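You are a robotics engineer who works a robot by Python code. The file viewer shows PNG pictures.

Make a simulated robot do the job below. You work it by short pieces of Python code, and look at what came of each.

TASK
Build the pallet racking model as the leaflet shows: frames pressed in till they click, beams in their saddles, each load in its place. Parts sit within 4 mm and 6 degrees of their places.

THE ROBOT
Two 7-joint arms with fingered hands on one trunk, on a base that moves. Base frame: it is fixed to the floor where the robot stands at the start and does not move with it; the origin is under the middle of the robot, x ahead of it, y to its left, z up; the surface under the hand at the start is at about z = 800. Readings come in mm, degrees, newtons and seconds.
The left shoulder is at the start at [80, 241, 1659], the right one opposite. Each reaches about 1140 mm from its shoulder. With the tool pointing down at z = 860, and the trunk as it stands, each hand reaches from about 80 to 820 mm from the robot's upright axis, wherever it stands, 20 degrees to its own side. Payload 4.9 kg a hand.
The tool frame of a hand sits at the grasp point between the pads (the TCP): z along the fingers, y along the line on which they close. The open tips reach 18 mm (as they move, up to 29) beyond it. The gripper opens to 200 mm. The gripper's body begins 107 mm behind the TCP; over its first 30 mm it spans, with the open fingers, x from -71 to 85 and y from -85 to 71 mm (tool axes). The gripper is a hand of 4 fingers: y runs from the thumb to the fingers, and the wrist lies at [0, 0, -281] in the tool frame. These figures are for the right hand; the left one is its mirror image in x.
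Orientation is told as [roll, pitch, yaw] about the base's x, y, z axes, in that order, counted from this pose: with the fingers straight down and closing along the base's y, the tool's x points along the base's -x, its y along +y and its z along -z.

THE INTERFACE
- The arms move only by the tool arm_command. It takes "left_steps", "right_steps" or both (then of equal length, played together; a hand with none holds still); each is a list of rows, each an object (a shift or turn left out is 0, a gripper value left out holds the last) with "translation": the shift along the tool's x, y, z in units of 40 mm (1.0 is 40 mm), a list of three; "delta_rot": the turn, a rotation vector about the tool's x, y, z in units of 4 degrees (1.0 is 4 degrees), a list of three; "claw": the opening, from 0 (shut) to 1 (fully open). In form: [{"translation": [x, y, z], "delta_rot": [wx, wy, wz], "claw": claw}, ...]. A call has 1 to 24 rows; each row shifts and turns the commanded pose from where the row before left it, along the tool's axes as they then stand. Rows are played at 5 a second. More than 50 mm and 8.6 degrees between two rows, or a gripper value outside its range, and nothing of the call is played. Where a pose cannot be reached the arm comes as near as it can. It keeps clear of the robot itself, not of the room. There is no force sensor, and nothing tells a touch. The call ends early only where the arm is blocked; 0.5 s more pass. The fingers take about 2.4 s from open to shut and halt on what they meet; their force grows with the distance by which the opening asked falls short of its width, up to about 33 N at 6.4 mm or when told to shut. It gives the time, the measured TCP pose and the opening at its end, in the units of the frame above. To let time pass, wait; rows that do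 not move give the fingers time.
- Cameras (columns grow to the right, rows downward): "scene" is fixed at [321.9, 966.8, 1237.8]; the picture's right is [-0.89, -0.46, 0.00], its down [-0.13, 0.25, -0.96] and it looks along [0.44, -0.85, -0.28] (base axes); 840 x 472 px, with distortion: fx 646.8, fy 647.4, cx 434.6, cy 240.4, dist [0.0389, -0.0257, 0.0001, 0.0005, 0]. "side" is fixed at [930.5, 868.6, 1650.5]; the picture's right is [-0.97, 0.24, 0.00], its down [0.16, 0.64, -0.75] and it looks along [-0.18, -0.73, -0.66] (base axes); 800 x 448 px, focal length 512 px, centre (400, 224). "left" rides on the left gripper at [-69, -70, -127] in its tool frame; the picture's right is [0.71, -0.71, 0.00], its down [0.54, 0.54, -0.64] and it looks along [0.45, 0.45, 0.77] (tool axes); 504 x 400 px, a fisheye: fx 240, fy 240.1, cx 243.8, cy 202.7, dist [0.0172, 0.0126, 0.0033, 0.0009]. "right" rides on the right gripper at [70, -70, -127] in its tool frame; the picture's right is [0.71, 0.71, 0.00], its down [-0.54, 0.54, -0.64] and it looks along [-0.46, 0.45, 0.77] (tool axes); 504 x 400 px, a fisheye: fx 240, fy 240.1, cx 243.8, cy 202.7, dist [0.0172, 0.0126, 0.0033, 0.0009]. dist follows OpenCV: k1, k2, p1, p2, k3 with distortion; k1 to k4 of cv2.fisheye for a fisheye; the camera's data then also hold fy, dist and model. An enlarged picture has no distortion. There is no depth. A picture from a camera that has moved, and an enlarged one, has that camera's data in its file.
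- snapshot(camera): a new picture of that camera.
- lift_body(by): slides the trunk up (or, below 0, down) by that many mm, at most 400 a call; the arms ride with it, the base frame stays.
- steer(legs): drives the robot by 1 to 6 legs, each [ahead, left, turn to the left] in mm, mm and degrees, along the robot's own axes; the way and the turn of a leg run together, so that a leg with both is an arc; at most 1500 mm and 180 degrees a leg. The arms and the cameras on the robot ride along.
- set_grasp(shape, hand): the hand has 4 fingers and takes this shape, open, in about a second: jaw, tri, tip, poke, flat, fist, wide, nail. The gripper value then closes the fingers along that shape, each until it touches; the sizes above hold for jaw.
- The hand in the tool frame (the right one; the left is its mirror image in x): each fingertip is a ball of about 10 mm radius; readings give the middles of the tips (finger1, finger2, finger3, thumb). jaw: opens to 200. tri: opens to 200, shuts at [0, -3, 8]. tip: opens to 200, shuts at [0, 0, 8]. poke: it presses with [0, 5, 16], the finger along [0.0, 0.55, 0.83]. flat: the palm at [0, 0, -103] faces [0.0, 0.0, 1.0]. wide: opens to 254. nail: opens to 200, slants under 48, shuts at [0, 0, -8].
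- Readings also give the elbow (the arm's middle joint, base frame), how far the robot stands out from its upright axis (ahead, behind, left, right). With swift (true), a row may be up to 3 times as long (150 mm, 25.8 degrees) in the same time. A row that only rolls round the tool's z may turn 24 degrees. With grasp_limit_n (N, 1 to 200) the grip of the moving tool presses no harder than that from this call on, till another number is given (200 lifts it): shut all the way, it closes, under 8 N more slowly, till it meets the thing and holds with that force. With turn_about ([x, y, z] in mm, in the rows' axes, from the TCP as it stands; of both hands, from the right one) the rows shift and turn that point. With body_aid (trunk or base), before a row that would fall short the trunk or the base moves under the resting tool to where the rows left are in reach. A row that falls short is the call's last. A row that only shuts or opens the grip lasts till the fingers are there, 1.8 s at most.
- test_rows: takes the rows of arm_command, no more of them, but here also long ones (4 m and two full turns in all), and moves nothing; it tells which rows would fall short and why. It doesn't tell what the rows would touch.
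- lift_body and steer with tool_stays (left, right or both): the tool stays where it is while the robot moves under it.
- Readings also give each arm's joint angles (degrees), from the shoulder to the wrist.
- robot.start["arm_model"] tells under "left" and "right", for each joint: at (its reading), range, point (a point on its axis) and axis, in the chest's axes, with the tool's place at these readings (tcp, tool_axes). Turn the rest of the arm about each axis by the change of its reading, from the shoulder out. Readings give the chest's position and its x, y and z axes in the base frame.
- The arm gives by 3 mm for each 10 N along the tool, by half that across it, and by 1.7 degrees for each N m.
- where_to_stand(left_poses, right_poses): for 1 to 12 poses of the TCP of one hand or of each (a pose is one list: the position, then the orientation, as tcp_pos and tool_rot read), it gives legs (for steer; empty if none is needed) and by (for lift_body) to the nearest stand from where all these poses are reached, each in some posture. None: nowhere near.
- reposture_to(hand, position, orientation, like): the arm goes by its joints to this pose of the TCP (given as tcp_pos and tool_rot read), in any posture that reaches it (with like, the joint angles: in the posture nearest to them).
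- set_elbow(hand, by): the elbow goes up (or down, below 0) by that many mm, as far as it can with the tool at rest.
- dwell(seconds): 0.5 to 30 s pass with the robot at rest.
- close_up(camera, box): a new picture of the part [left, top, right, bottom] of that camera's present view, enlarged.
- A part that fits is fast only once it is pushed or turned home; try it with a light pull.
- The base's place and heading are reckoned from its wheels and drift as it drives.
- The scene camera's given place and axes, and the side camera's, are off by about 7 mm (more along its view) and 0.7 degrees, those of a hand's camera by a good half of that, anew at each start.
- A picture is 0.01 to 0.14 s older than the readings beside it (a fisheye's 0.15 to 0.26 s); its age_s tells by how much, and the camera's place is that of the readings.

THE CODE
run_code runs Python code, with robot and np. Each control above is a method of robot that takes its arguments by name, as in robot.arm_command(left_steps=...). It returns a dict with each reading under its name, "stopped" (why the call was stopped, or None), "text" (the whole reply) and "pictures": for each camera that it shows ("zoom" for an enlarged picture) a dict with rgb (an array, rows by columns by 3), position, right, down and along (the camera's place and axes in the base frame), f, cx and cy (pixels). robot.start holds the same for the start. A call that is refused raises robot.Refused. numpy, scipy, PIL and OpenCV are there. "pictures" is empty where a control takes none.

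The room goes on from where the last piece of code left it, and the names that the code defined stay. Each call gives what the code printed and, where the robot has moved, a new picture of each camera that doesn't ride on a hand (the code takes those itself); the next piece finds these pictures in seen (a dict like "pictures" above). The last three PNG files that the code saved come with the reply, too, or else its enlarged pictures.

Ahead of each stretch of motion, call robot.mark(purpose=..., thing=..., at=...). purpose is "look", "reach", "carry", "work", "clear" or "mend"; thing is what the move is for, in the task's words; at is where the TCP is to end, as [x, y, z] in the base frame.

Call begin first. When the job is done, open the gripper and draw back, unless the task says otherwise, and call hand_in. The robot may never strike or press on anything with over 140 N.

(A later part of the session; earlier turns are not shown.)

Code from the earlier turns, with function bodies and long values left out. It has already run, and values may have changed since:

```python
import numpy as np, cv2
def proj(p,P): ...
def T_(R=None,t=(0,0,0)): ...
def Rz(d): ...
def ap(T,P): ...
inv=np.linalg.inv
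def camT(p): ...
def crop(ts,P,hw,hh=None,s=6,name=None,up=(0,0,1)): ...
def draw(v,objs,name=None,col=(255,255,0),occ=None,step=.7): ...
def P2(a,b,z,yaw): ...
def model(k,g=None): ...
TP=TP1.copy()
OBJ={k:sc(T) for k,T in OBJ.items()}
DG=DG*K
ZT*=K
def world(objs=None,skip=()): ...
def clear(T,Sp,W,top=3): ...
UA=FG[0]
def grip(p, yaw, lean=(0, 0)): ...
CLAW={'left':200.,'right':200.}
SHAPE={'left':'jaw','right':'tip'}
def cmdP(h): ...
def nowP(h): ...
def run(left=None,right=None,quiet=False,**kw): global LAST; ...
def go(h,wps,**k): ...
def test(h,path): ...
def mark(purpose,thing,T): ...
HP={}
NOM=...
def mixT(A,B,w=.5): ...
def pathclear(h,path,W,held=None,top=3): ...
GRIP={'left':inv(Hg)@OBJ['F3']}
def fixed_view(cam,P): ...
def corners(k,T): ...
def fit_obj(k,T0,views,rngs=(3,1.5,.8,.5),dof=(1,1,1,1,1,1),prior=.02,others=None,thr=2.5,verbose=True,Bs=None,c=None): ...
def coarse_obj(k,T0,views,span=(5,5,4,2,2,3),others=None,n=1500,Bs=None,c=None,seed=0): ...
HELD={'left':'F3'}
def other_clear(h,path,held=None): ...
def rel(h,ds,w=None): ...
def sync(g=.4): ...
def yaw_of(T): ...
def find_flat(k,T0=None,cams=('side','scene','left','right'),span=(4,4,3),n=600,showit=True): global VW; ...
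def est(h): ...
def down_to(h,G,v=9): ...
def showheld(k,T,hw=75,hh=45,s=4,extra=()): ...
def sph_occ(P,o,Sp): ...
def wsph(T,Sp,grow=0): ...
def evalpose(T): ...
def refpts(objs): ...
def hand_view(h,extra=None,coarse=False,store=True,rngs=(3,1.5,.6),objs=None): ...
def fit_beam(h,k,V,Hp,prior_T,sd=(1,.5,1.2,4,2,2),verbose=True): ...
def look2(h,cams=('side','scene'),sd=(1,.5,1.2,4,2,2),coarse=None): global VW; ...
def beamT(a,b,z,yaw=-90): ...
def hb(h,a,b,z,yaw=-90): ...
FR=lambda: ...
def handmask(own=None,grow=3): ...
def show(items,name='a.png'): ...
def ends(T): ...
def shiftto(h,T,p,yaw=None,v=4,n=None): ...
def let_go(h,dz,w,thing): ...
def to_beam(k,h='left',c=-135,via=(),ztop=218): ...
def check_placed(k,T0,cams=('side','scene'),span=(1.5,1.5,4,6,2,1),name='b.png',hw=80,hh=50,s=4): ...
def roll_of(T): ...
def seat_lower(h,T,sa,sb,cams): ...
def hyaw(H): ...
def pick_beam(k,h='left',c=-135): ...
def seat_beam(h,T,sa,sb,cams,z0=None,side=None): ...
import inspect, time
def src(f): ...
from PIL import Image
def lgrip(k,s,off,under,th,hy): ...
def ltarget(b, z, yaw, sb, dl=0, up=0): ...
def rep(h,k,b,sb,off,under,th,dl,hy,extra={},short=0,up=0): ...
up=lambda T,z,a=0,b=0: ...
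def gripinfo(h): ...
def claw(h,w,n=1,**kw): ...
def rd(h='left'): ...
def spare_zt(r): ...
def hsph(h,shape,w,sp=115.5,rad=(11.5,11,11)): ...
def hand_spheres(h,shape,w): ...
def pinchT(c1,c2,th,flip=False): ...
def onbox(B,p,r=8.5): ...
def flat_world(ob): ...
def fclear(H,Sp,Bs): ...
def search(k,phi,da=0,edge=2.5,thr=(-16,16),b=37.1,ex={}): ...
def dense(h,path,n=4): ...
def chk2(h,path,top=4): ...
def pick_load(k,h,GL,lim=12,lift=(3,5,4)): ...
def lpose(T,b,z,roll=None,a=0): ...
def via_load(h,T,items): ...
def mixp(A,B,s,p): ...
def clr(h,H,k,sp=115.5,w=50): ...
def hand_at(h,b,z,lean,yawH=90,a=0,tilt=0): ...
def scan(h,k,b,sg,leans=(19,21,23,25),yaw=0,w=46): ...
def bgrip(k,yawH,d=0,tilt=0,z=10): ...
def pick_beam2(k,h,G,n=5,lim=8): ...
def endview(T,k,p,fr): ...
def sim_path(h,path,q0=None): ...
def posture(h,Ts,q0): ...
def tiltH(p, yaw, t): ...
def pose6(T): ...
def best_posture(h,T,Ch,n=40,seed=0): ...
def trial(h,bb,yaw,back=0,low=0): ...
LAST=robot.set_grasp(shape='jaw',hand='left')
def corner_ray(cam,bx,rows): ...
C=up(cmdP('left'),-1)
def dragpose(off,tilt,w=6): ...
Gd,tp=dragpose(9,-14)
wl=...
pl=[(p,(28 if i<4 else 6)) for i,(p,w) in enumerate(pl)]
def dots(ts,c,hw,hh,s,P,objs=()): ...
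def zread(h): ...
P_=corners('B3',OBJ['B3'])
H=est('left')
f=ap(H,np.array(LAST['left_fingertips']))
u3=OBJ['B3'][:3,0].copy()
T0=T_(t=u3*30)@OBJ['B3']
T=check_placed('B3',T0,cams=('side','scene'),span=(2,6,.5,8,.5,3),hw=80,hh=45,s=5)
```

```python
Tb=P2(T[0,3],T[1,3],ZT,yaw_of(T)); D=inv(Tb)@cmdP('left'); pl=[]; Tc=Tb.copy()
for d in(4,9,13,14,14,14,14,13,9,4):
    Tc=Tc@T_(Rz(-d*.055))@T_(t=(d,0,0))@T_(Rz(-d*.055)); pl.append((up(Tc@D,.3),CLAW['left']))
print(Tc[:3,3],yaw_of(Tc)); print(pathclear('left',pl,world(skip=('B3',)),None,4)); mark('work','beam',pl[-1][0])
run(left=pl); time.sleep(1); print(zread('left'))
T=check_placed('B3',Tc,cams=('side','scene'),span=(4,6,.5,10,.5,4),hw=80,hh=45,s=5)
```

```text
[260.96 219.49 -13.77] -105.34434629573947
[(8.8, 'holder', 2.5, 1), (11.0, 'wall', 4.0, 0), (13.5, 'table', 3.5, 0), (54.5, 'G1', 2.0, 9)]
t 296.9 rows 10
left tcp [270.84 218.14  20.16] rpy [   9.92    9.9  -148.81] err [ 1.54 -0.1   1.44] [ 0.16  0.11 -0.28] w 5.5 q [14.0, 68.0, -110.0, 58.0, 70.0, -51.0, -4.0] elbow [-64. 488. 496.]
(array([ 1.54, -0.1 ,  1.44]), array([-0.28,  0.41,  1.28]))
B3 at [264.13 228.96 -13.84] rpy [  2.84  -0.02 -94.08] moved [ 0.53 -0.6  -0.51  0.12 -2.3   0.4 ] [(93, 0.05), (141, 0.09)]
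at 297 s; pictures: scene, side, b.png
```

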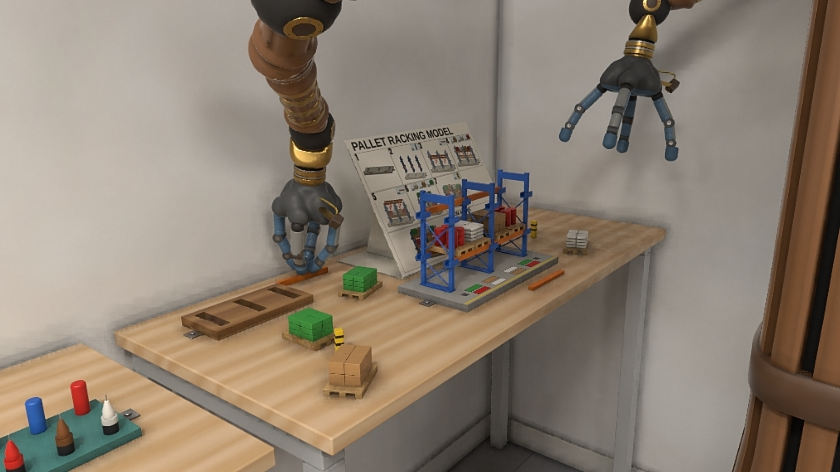

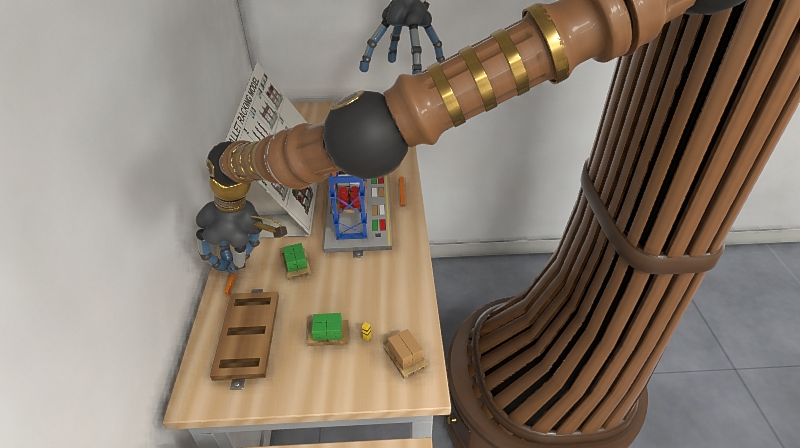

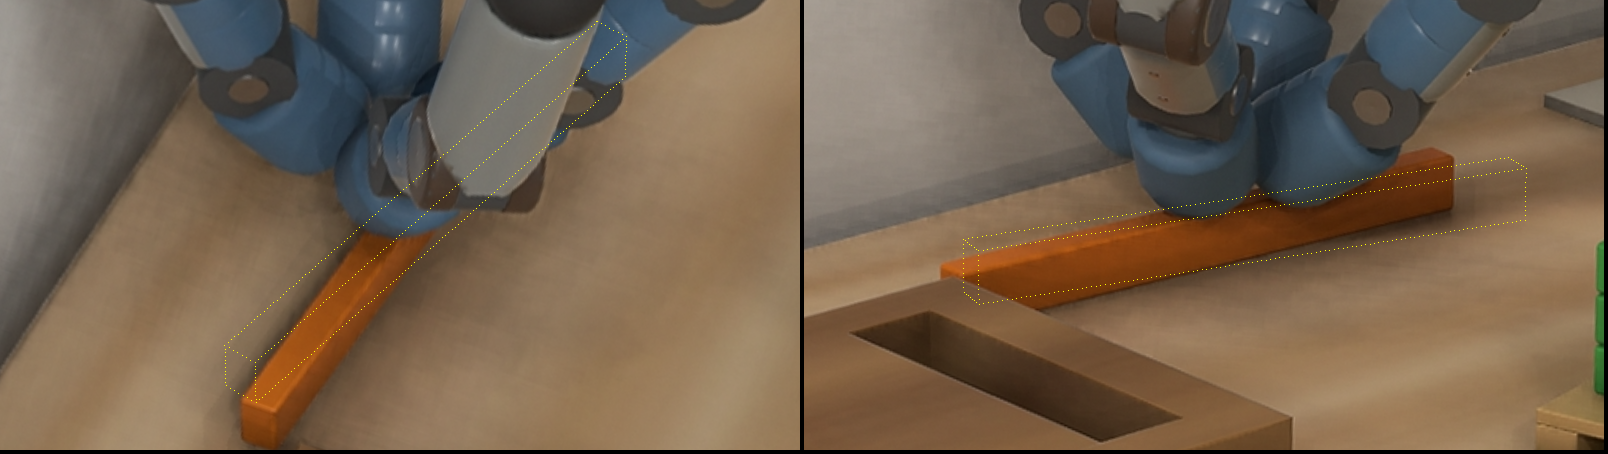

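```python
OBJ['B3']=P2(T[0,3],T[1,3],ZT,yaw_of(T))
T7=OBJ['B7']; V=[(fixed_view(c,corners('B7',T7)),None,1) for c in('side','scene')]+[(hand_view('right',extra=corners('B7',T7))[0],'right',1)]
T7=fit_obj('B7',coarse_obj('B7',T7,V,(3,3,0,0,0,2),n=400),V,rngs=(1,.7,.5),dof=(1,1,0,0,0,1)); OBJ['B7']=T7; c7=ap(T7,[0,0,DG[2]/2]); y7=np.degrees(np.arctan2(T7[1,0],T7[0,0])); print(c7,y7)
show([(v[0],c7,80,45,4,[(T7,model('B7'))]) for v in V])
Gd=grip((c7[0],c7[1],ZT+7.62+13.5),y7); C=cmdP('left')
wl=[(up(C,10),None,6,4),(up(C,90,-20,10),None,36,40),(mixp(C,Gd,.6,(-20,250,245)),None,46,110),(up(Gd,150,-14,30),None,46,60),(up(Gd,8),None,24,0)]
pl=go('left',wl); print(pathclear('left',dense('left',pl)[4:],world(),None,6),other_clear('left',pl,None)); test('left',pl)
```

```text
right view 1638 / 1759 med 0.097 tcp [-149.88 -300.54  231.43] - reading [ 0.42  2.27 -0.57] 
B7 at [-125.81  -51.05   -9.96] rpy [ 90.     0.   -91.16] moved [ 0.01 -0.34  0.08] [(210, 0.13), (194, 0.11), (204, 0.07)]
[-131.38  -50.94   -9.96] -91.16193696011557
[(9.5, 'B3', 3.5, 0), (12.5, 'B7', 0.5, 95), (16.4, 'plate', 1.5, 95), (20.1, 'table', 0.5, 95), (22.8, 'wall', 0.0, 0), (24.4, 'F1', 1.5, 51)] 71.6
every row is in reach
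left fingertips at the last pose, as now bent (base frame): [[678.0, -209.0, 829.0], [695.0, -199.0, 829.0], [684.0, -184.0, 829.0], [669.0, -194.0, 829.0]]
at 297 s; pictures: scene, side, a.png
```

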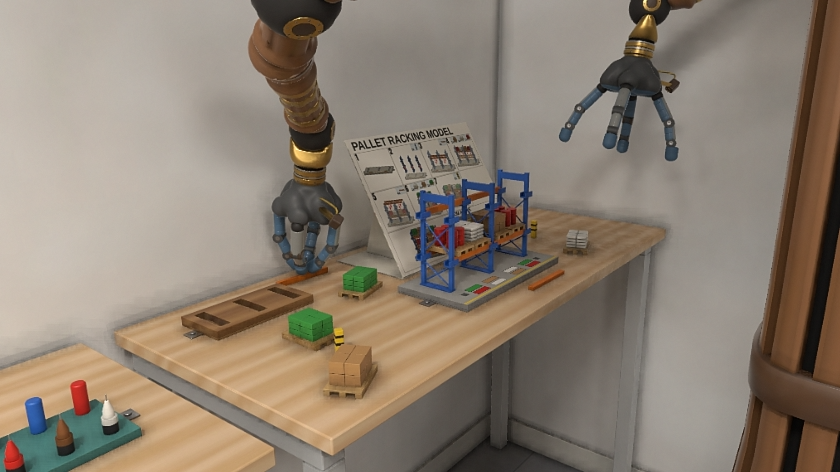

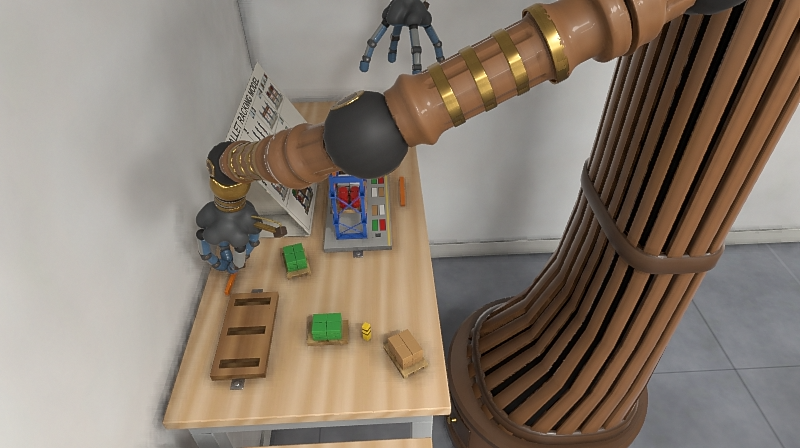

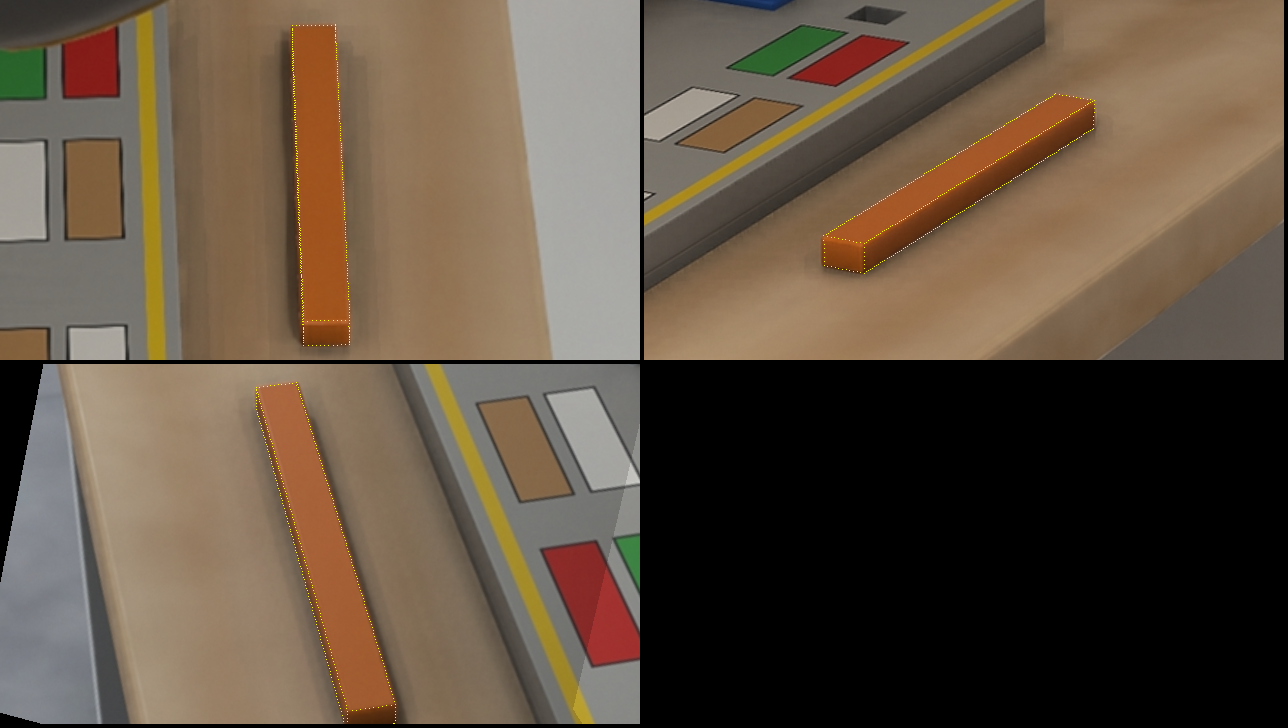

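```python
mark('reach','beam',Gd); run(left=pl); time.sleep(1); sync(); print(zread('left'))
V=[(fixed_view(c,corners('B7',T7)),None,1) for c in('side','scene')]+[(hand_view('right',extra=corners('B7',T7))[0],'right',1)]
hand_view('left'); H=est('left'); f=ap(H,np.array(LAST['left_fingertips'])); print(f)
Image.fromarray(np.hstack([dots(v[0],c7+[0,0,10],70,50,4.3,f,[(T7,model('B7'))]) for v in V])).save('/tmp/a.png')
T=check_placed('B3',OBJ['B3'],cams=('side','scene'),span=(3,3,.3,3,.3,3),hw=80,hh=45,s=4)
```

```text
t 302.7 rows 25
left tcp [-130.54  -51.88   25.17] rpy [ -0.09  -0.02 -91.11] err [ 0.83 -0.94  1.82] [ 0.09 -0.02 -0.05] w 6.3 q [-5.0, 58.0, -105.0, 86.0, 58.0, -75.0, 99.0] elbow [-101.  345.  430.]
(array([ 0.36, -0.63,  1.32]), array([ 1.05, -0.32,  0.18]))
right view 1200 / 1267 med 0.111 tcp [-149.58 -300.33  231.37] - reading [ 0.39  2.7  -0.35] 
left view 446 / 469 med 0.091 tcp [-129.55  -50.56   23.27] - reading [ 0.65  1.16 -1.34] 
[[-130.75  -63.25   15.91]
 [-116.42  -51.63   15.58]
 [-129.45  -37.57   16.1 ]
 [-143.12  -51.31   15.02]]
B3 at [264.19 228.79 -13.77] rpy [  1.82  -0.11 -94.03] moved [ 0.14 -0.43 -0.11 -0.2  -1.45 -0.06] [(204, 0.04), (184, 0.1)]
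at 303 s; pictures: scene, side, a.png, b.png
```

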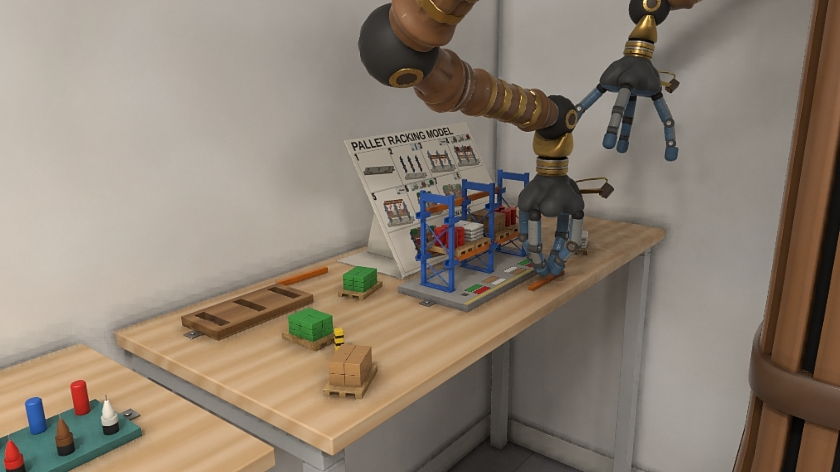

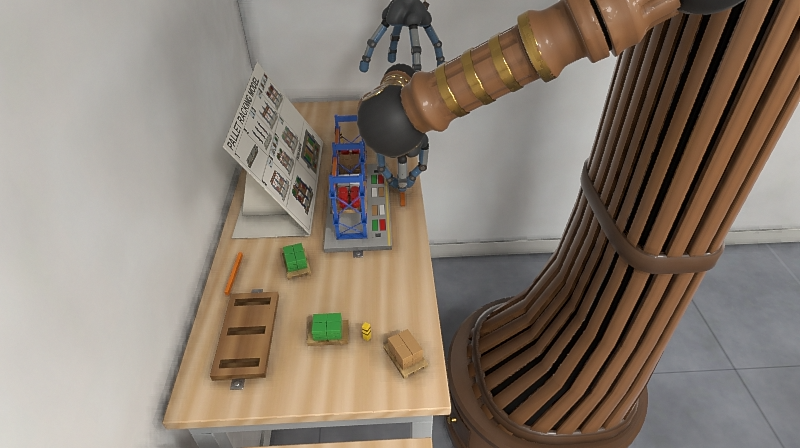

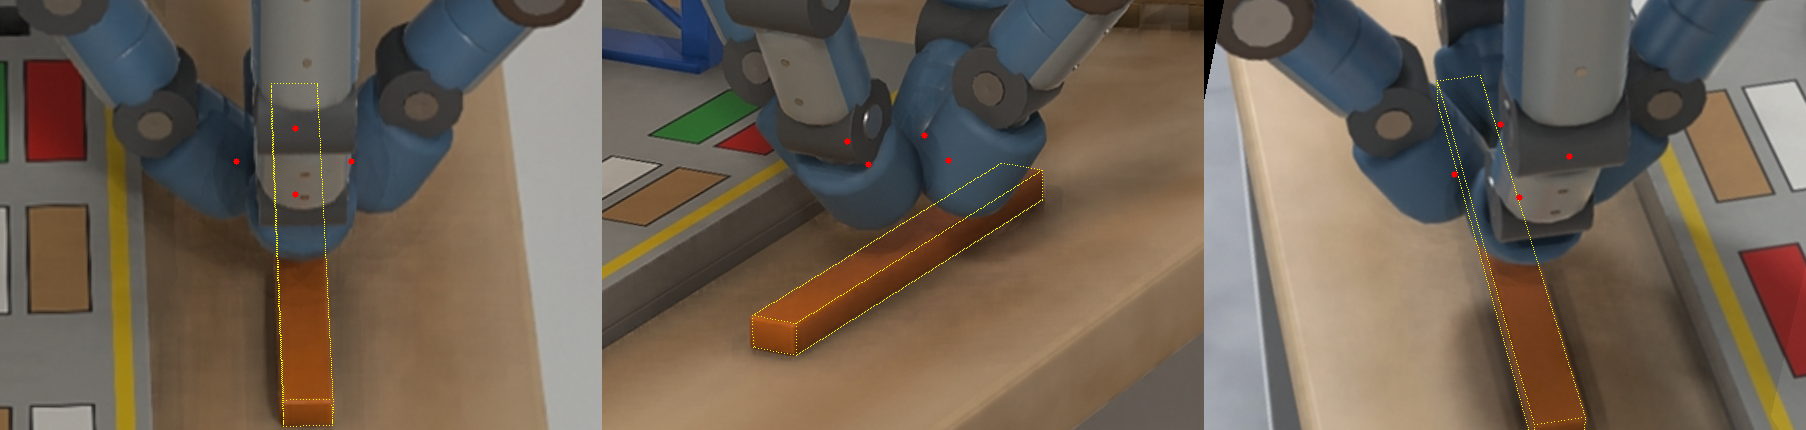

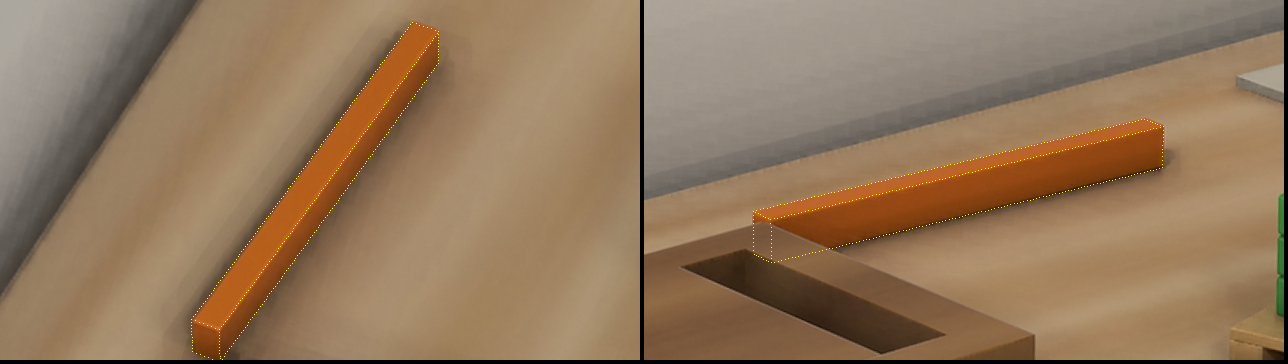

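```python
OBJ['B3']=P2(264.2,228.8,ZT,-94.05)
mark('work','beam',up(Gd,0,-25))
run(left=rel('left',[(0,0,-4),(0,0,-4),(0,0,-2.5)]),quiet=True); z=zread('left'); print(z)
if (z[0][2]+z[1][2])/2<1.6: run(left=rel('left',[(0,0,-1.5)]),quiet=True); print(zread('left'))
run(left=rel('left',[(-3,0,0),(-7,0,0),(-8,0,0),(-5,0,0),(-2,0,0)]),quiet=True); time.sleep(1); print(zread('left'))
def fit7(T0,span=(8,4,0,0,0,4),cams=('side','scene','right')):
    P=corners('B7',T0); V=[(fixed_view(c,P),None,1) if c in('side','scene') else (hand_view(c,extra=P)[0],c,1) for c in cams]
    T=fit_obj('B7',coarse_obj('B7',T0,V,span,n=600),V,rngs=(1,.7,.5),dof=(1,1,0,0,0,1)); c=ap(T,[0,0,DG[2]/2]); y=np.degrees(np.arctan2(T[1,0],T[0,0])); print(c,y)
    show([(v[0],c,80,45,4,[(T,model('B7'))]) for v in V]); return T,c,y
T7,c7,y7=fit7(T_(t=(-23,0,0))@T7)
```

```text
(array([ 0.84, -0.44,  0.62]), array([ 0.74, -0.87,  0.08]))
(array([ 0.8 , -0.25,  2.02]), array([ 0.62, -0.82,  1.46]))
(array([ 2.02, -2.6 ,  2.22]), array([ 1.7 , -1.52,  2.33]))
right view 1399 / 1487 med 0.101 tcp [-149.85 -300.54  231.22] - reading [ 0.21  2.01 -0.73] 
B7 at [-141.52  -51.42   -9.96] rpy [ 90.     0.   -90.14] moved [0.02 0.13 0.08] [(96, 0.19), (83, 0.18), (58, 0.21)]
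[-147.09  -51.41   -9.96] -90.13919930081057
at 305 s; pictures: scene, side, a.png
```

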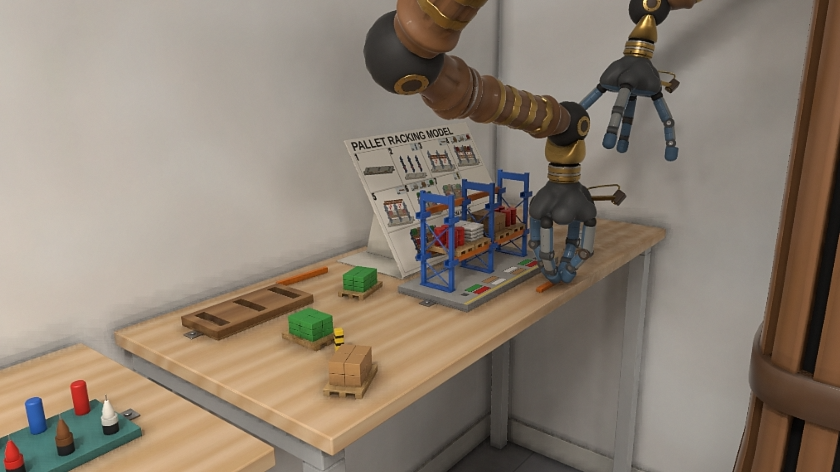

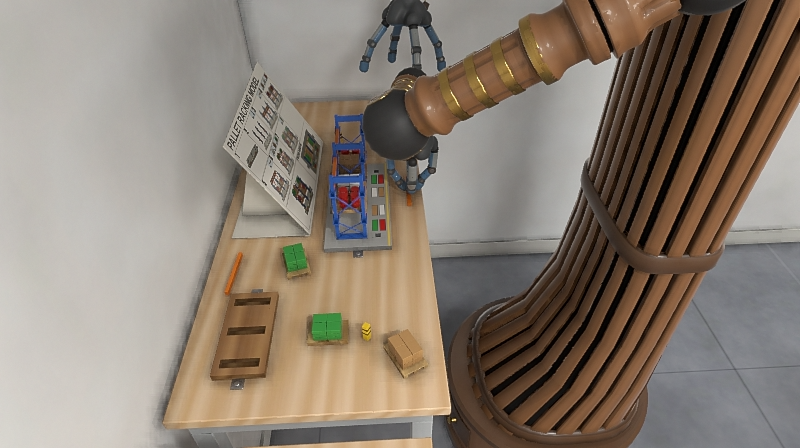

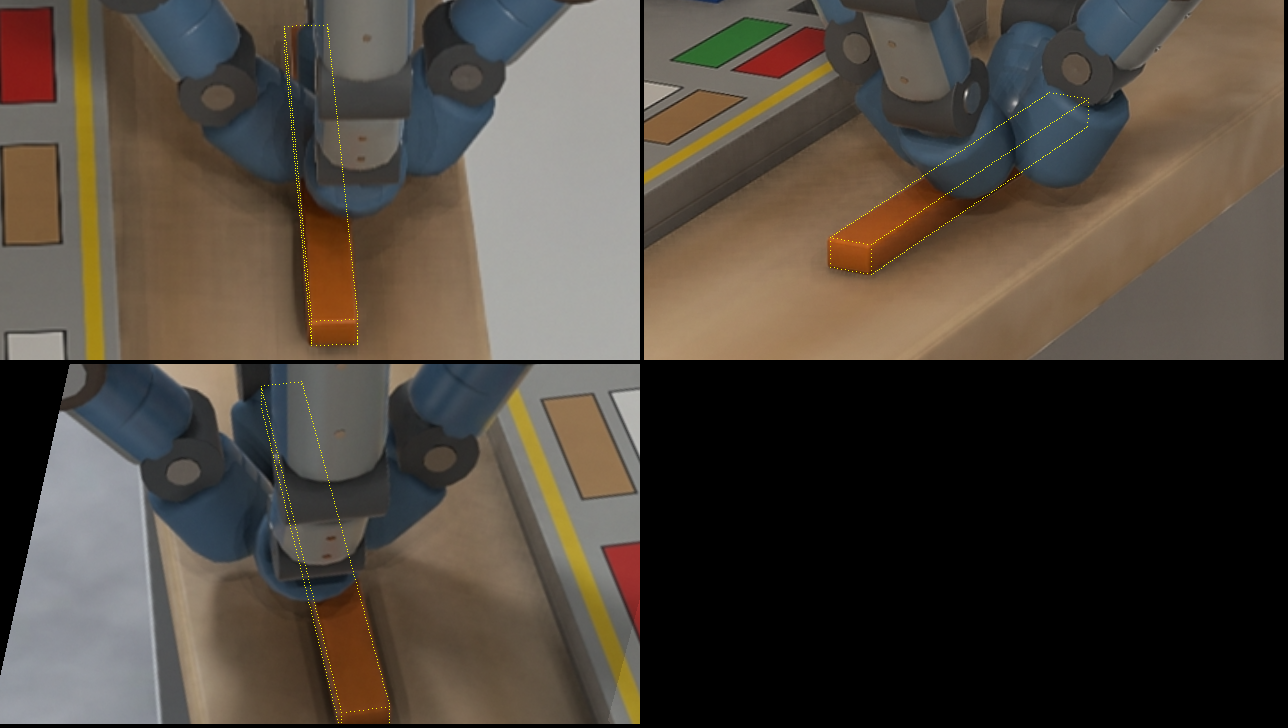

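```python
run(left=rel('left',[(-3,0,0),(-4,0,0),(0,0,3)]),quiet=True)
C=cmdP('left'); Hn=grip((-192,-51,40),-90); mark('reach','beam',grip((-153,-51,ZT+8),-90))
pl=go('left',[(up(C,16),None,10,8),(Hn,None,24,0)]); print(clear(Hn,hsph('left','tip',200,146),world(),3))
run(left=pl,quiet=True)
LAST=robot.set_grasp(shape='nail',hand='left'); SHAPE['left']='nail'; CLAW['left']=200; print(LAST['text'])
time.sleep(1); sync(); T7,c7,y7=fit7(T_(t=(-6,0,0))@T7,cams=('side','scene','left'))
```

```text
[(31.0, 'plate', 1.5), (33.8, 'N2', 1.5), (36.1, 'B5', 1.5)]
time: 308.5
left_tcp_pos: [622.2, -185.5, 861.7]
left_tool_rot: [-0.1, -0.2, -100.9]
left_grip_width: 191.1
left_shape: nail
left_fingertips: [[-140.8, 0.2, -8.9], [-0.2, 104.8, 10.2], [136.9, 0.1, -5.8], [0.3, -106.1, 10.2]]
left_joint angles: [-5.5, 57.7, -105.2, 94.7, 55.9, -79.5, 107.5]
left_elbow: [777.3, 190.0, 1240.6]
right_tcp_pos: [616.1, -439.9, 1045.3]
right_tool_rot: [10.5, -7.6, 2.9]
right_grip_width: 198.5
right_shape: jaw
right_fingertips: [[110.4, 0.7, 7.4], [-0.2, 109.7, 7.4], [-109.8, -0.3, 8.0], [0.4, -110.6, 8.4]]
right_joint angles: [100.9, 93.9, -117.8, 128.4, 84.4, -56.1, -79.2]
right_elbow: [213.9, -571.1, 1496.6]
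trunk travel left (down, up): [-506.0, 334.0]
robot x, y, heading: [309.1, 107.4, -10.9]
stands out: [537.0, 300.0, 321.0, 768.0]
chest position: [312.6, 103.8, 1487.6]
chest axes: [[0.9827, -0.1852, -0.0028], [0.1852, 0.9827, 0.0031], [0.0022, -0.0036, 1.0]]
left view 692 / 714 med 0.069 tcp [-191.14  -51.36   46.86] - reading [ 0.2   1.11 -1.42] 
B7 at [-151.41  -51.85   -9.96] rpy [ 90.    0.  -90.8] moved [ 0.1  -0.37  0.04] [(200, 0.31), (198, 0.19), (201, 0.06)]
[-156.98  -51.78   -9.96] -90.8017433818184
at 309 s; pictures: scene, side, a.png
```

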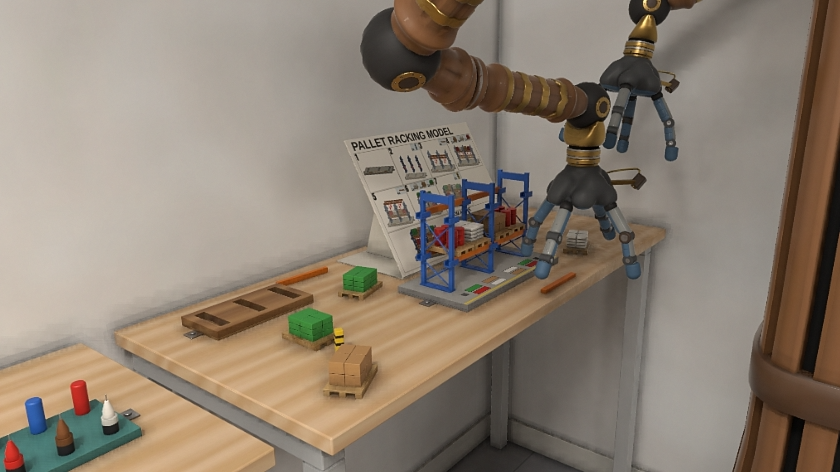

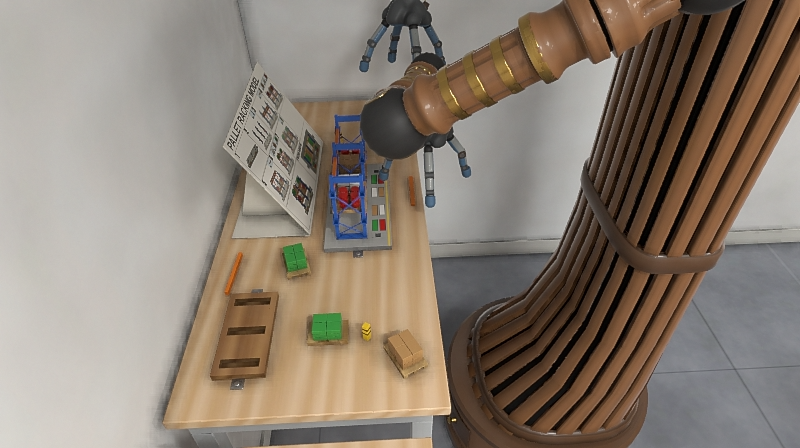

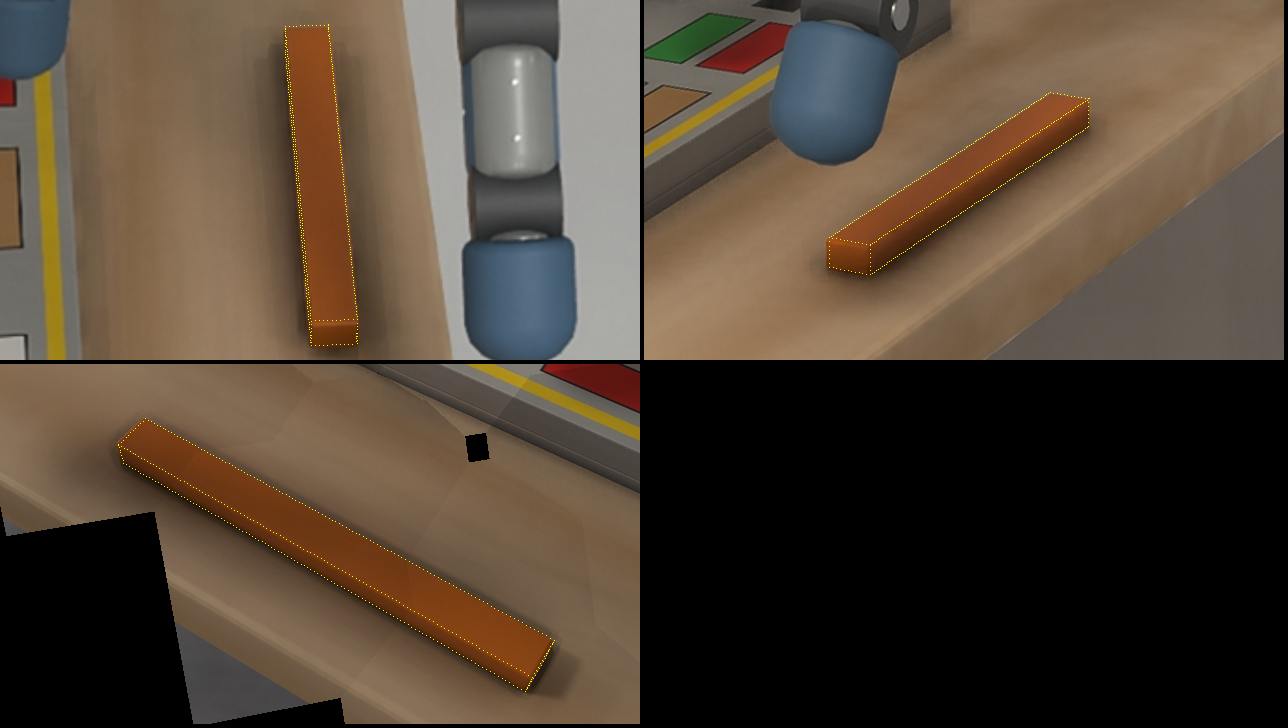

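```python
OBJ['B7']=T7; E=inv(est('left')@inv(cmdP('left')))
C=cmdP('left'); H1=E@grip((c7[0],c7[1],14),y7); n=12; ss=np.linspace(0,1,n+1)[1:]
run(left=[(mixT(C,H1,s**2),22) for s in ss]+[(H1,22)],grasp_limit_n=200); time.sleep(1); print(LAST['left_fingertips'])
hand_view('left'); H=est('left'); f=ap(H,np.array(LAST['left_fingertips'])); print(H[:3,3],f)
Pq=np.vstack([corners('B7',T7),f[[1,3]]+[45,0,30],f[[1,3]]+[-45,0,30]])
V=[fixed_view(c,Pq) for c in('side','scene')]+[hand_view('right',extra=Pq)[0]]
Image.fromarray(np.hstack([dots(v,c7+[0,0,22],70,50,4.5,f,[(T7,model('B7'))]) for v in V])).save('/tmp/a.png')
```

```text
t 314.5 rows 13
left tcp [-156.21  -51.23   21.47] rpy [  0.11   0.28 -90.81] err [ 1.19  0.29 -1.12] [-0.09  0.2   0.09] w 21.9 q [-6.0, 57.0, -105.0, 88.0, 56.0, -76.0, 102.0] elbow [-106.  346.  427.]
[[-145.9, 0.4, -12.5], [-0.7, 21.5, -8.2], [146.6, 0.4, -13.0], [-0.4, -20.8, -8.6]]
left view 522 / 534 med 0.07 tcp [-156.96  -51.25   21.36] - reading [ 0.03 -0.   -0.72] 
[-157.04  -51.3    21.8 ] [[-158.64 -197.23   33.78]
 [-135.57  -52.32   30.04]
 [-154.68   95.24   35.33]
 [-177.86  -51.45   30.37]]
right view 1389 / 1482 med 0.103 tcp [-149.75 -300.63  231.2 ] - reading [ 0.27  2.11 -0.69]
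at 314 s; pictures: scene, side, a.png
```

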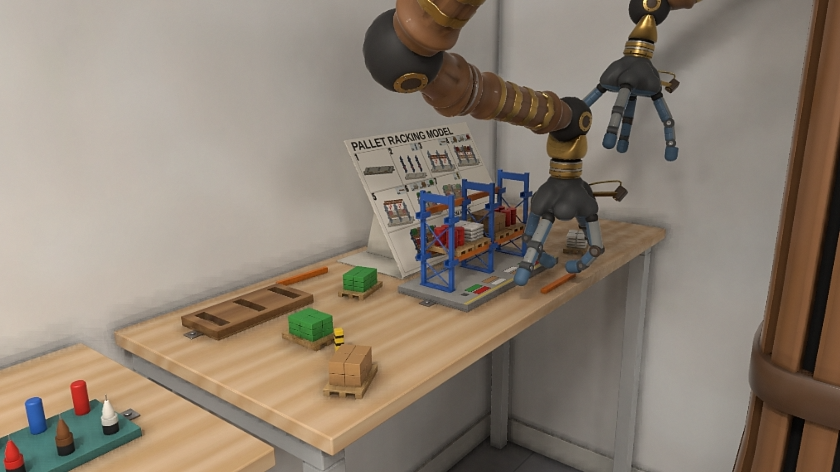

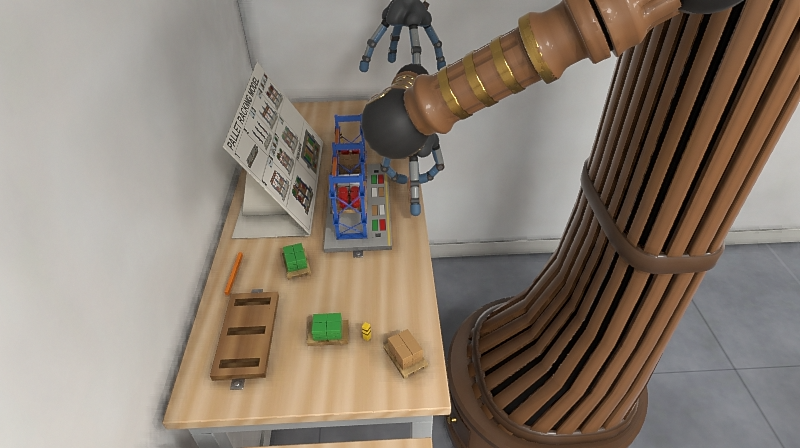

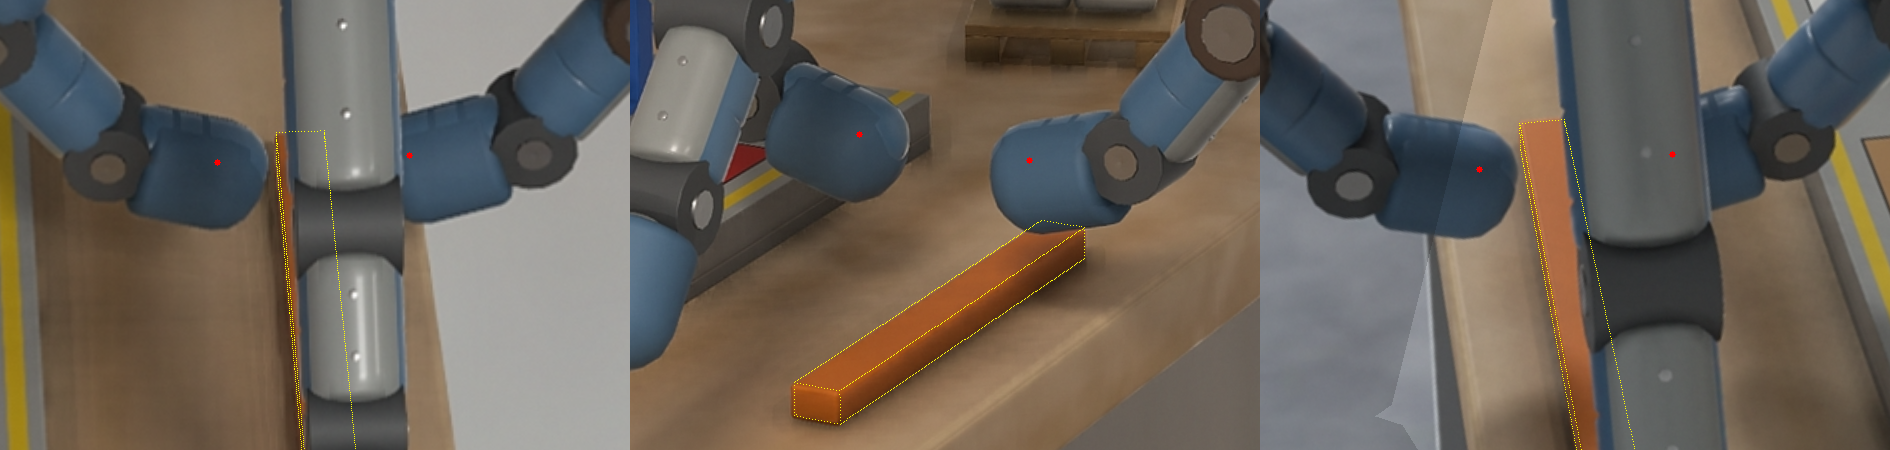

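```python
print(zread('left'))
run(left=rel('left',[(0,0,-5),(0,0,-9),(0,0,-8),(0,0,-5),(0,0,-2.5)]),quiet=True); print(zread('left'),LAST['left_fingertips']); time.sleep(1)
hand_view('left'); H=est('left'); f=ap(H,np.array(LAST['left_fingertips'])); print(H[:3,3],f[:,2]-ZT)
V=[fixed_view(c,Pq) for c in('side','scene')]+[hand_view('right',extra=Pq)[0]]
Image.fromarray(np.hstack([dots(v,c7+[0,0,8],55,35,5.5,f,[(T7,model('B7'))]) for v in V])).save('/tmp/a.png')
```

```text
(array([ 1.19,  0.29, -1.12]), array([-0.37,  0.26,  0.09]))
(array([-0.29, -0.51, -0.32]), array([-0.49,  0.13, -0.81])) [[-145.9, 0.4, -12.5], [-0.7, 21.5, -8.2], [146.6, 0.4, -13.0], [-0.4, -20.8, -8.6]]
left view 354 / 360 med 0.053 tcp [-157.88  -51.14   -8.71] - reading [-0.1   0.57 -1.23] 
[-157.77  -51.39   -8.  ] [17.88 14.02 19.16 14.32]
right view 1435 / 1540 med 0.102 tcp [-149.56 -300.57  231.12] - reading [ 0.49  2.03 -0.98]
at 316 s; pictures: scene, side, a.png
```

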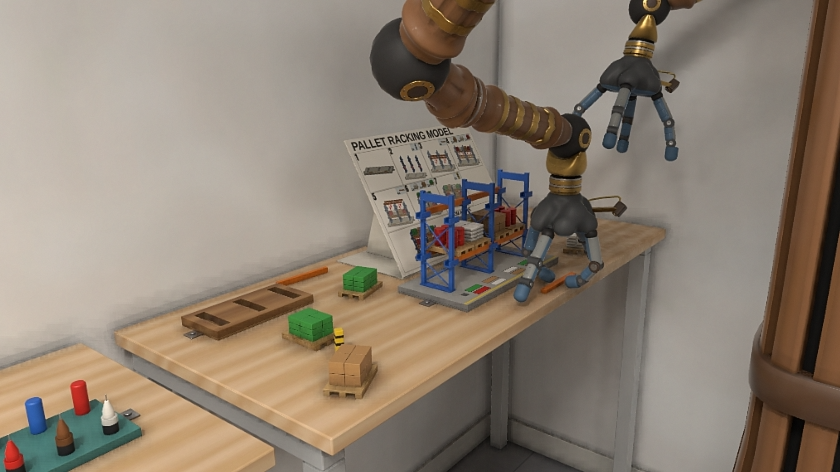

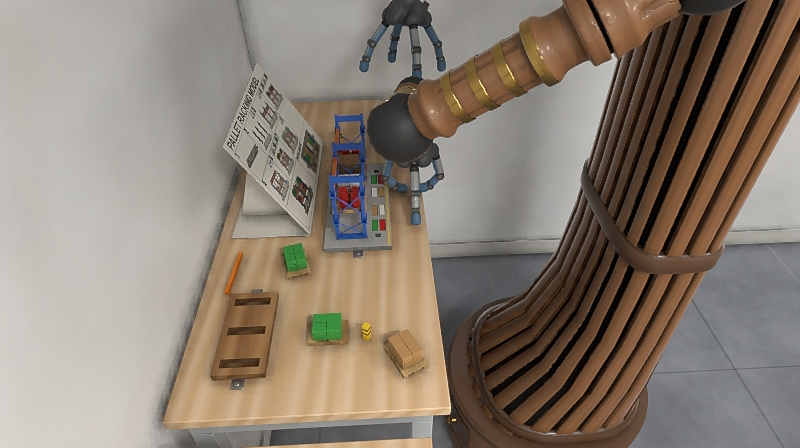

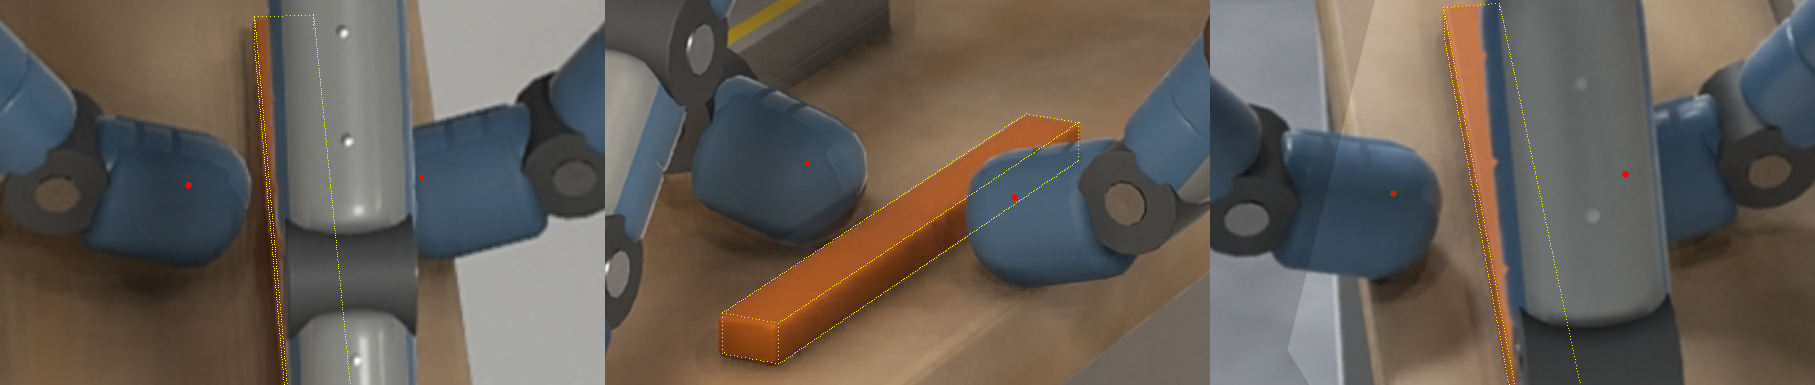

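```python
for i in range(3):
    run(left=rel('left',[(.3,0,-2)]),quiet=True); z=zread('left'); print(z,LAST['left_fingertips'],(nowP('left')[2,3]-ZT+8.4).round(1))
    if (z[0][2]+z[1][2])/2>.6: break
time.sleep(1); hand_view('left'); H=HP['left']; f=ap(H,np.array(LAST['left_fingertips'])); print(H[:3,3],f[:,2]-ZT)
V=[fixed_view(c,Pq) for c in('side','scene')]
Image.fromarray(np.hstack([dots(v,c7+[0,0,8],55,35,7,f,[(T7,model('B7'))]) for v in V])).save('/tmp/a.png')
```

```text
(array([-0.62,  0.2 ,  0.98]), array([-0.75, -0.99, -0.93])) [[-145.9, 0.4, -12.5], [-0.7, 21.5, -8.2], [146.6, 0.4, -13.0], [-0.4, -20.8, -8.6]] 14.2
(array([ 0.03, -1.05, -0.22]), array([-0.  , -0.4 ,  1.11])) [[-145.9, 0.4, -12.5], [-0.7, 21.5, -8.2], [146.6, 0.4, -13.0], [-0.4, -20.8, -8.6]] 11.0
(array([ 0.36, -1.13,  0.88]), array([ 0.35, -0.76,  0.5 ])) [[-145.9, 0.4, -12.5], [-0.7, 21.5, -8.2], [146.6, 0.4, -13.0], [-0.4, -20.8, -8.6]] 10.1
left view 346 / 349 med 0.055 tcp [-156.36  -50.96  -11.89] - reading [-0.22  1.51  0.33] 
[-156.36  -50.96  -11.89] [13.81 10.11 15.45 10.44]
at 317 s; pictures: scene, side, a.png
```

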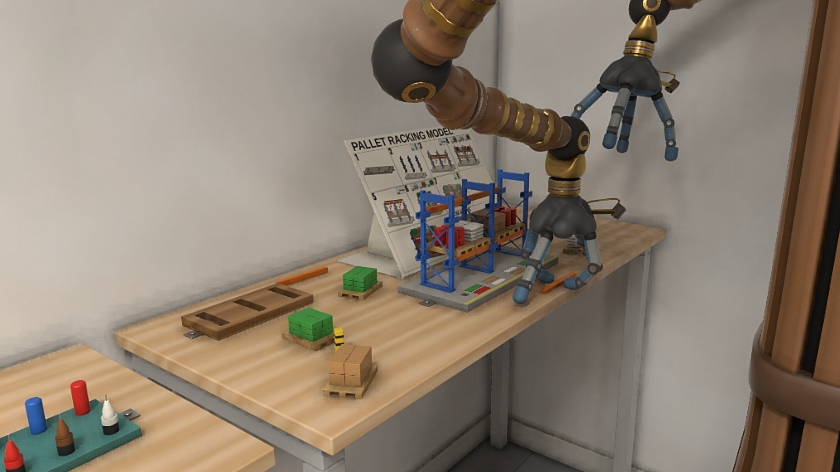

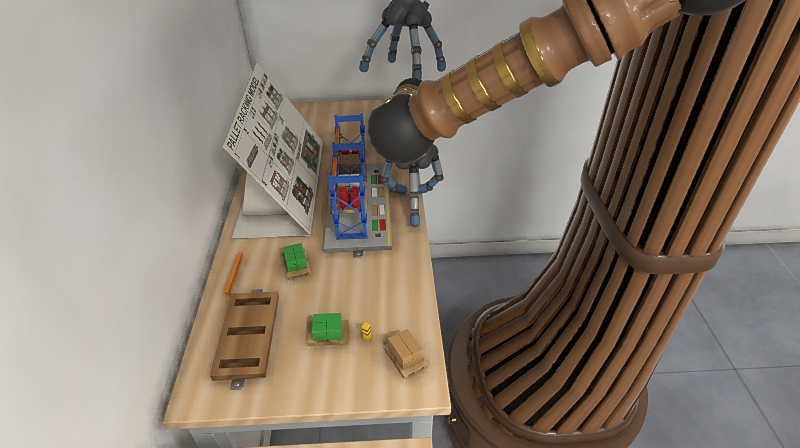

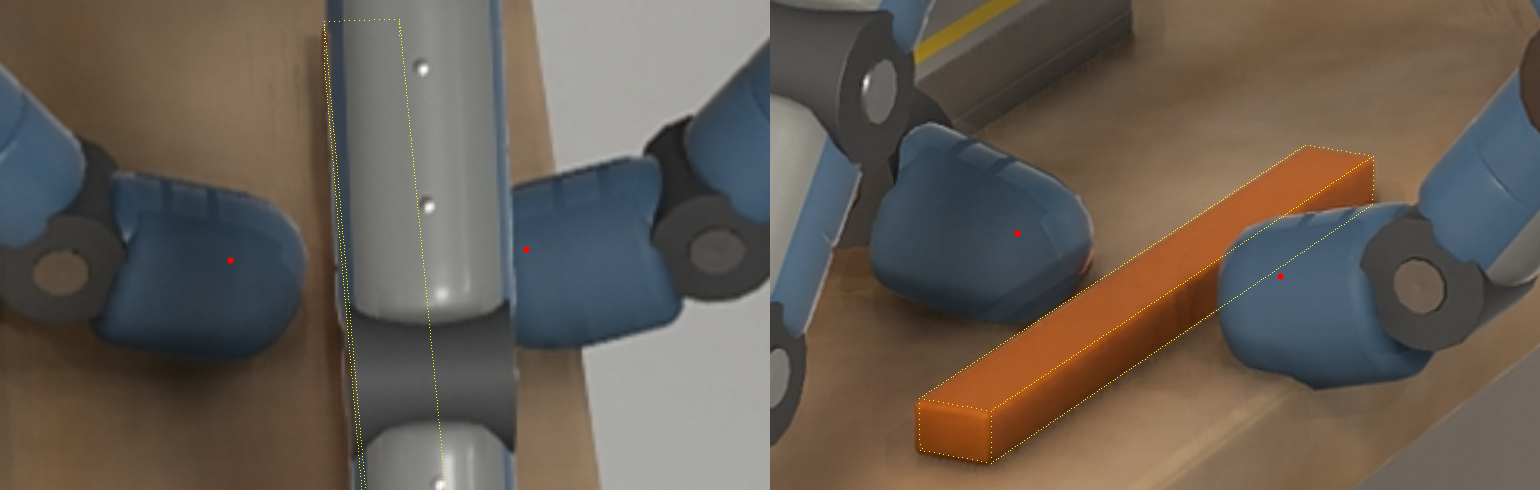

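```python
H=HP['left']; C=cmdP('left'); GRIP['left']=inv(H)@OBJ['B7']; HELD['left']='B7'
C1=up(C,-.7,-.4); Hend=tiltH((-UA,-66,138),-90,90); mark('carry','beam',Hend)
run(left=[(C1,22),(C1,0),(up(C1,8),0),(up(C1,16),0),(up(C1,24),0)],grasp_limit_n=5); print(LAST['left_fingertips'])
T=look2('left',cams=('scene','side','right'),sd=(1.5,2,1.5,8,2,3),coarse=(2,2,3,3,10,3)); print(ap(GRIP['left'],[0,0,DG[2]/2])); showheld('B7',T,hw=75,hh=45,s=4.2)
```

```text
t 318.8 rows 5
left tcp [-157.13  -52.83   11.07] rpy [  0.21   0.28 -90.81] err [-0.23 -1.31  0.68] [-0.19  0.2   0.09] w 0.1 q [-6.0, 57.0, -106.0, 87.0, 56.0, -76.0, 102.0] elbow [-110.  340.  420.]
[[-144.8, 0.2, -11.9], [0.3, 7.8, -7.7], [144.1, -0.3, -11.2], [0.8, -7.8, -8.1]]
left view 430 / 442 med 0.058 tcp [-156.77  -51.04    8.58] - reading [-0.05  1.43 -1.71] 
right view 1395 / 1498 med 0.097 tcp [-149.88 -300.78  231.24] - reading [ 0.15  1.91 -0.71] 
B7 at [-145.68  -52.83    6.59] rpy [118.37  -6.13 -94.08] vs prior [ 0.14 -0.5   0.06 -1.75 -0.11 -1.03] [('left', 130, 0.02), (None, 27, 0.24)]
[-1.67  6.19  4.63]
at 319 s; pictures: scene, side, a.png
```

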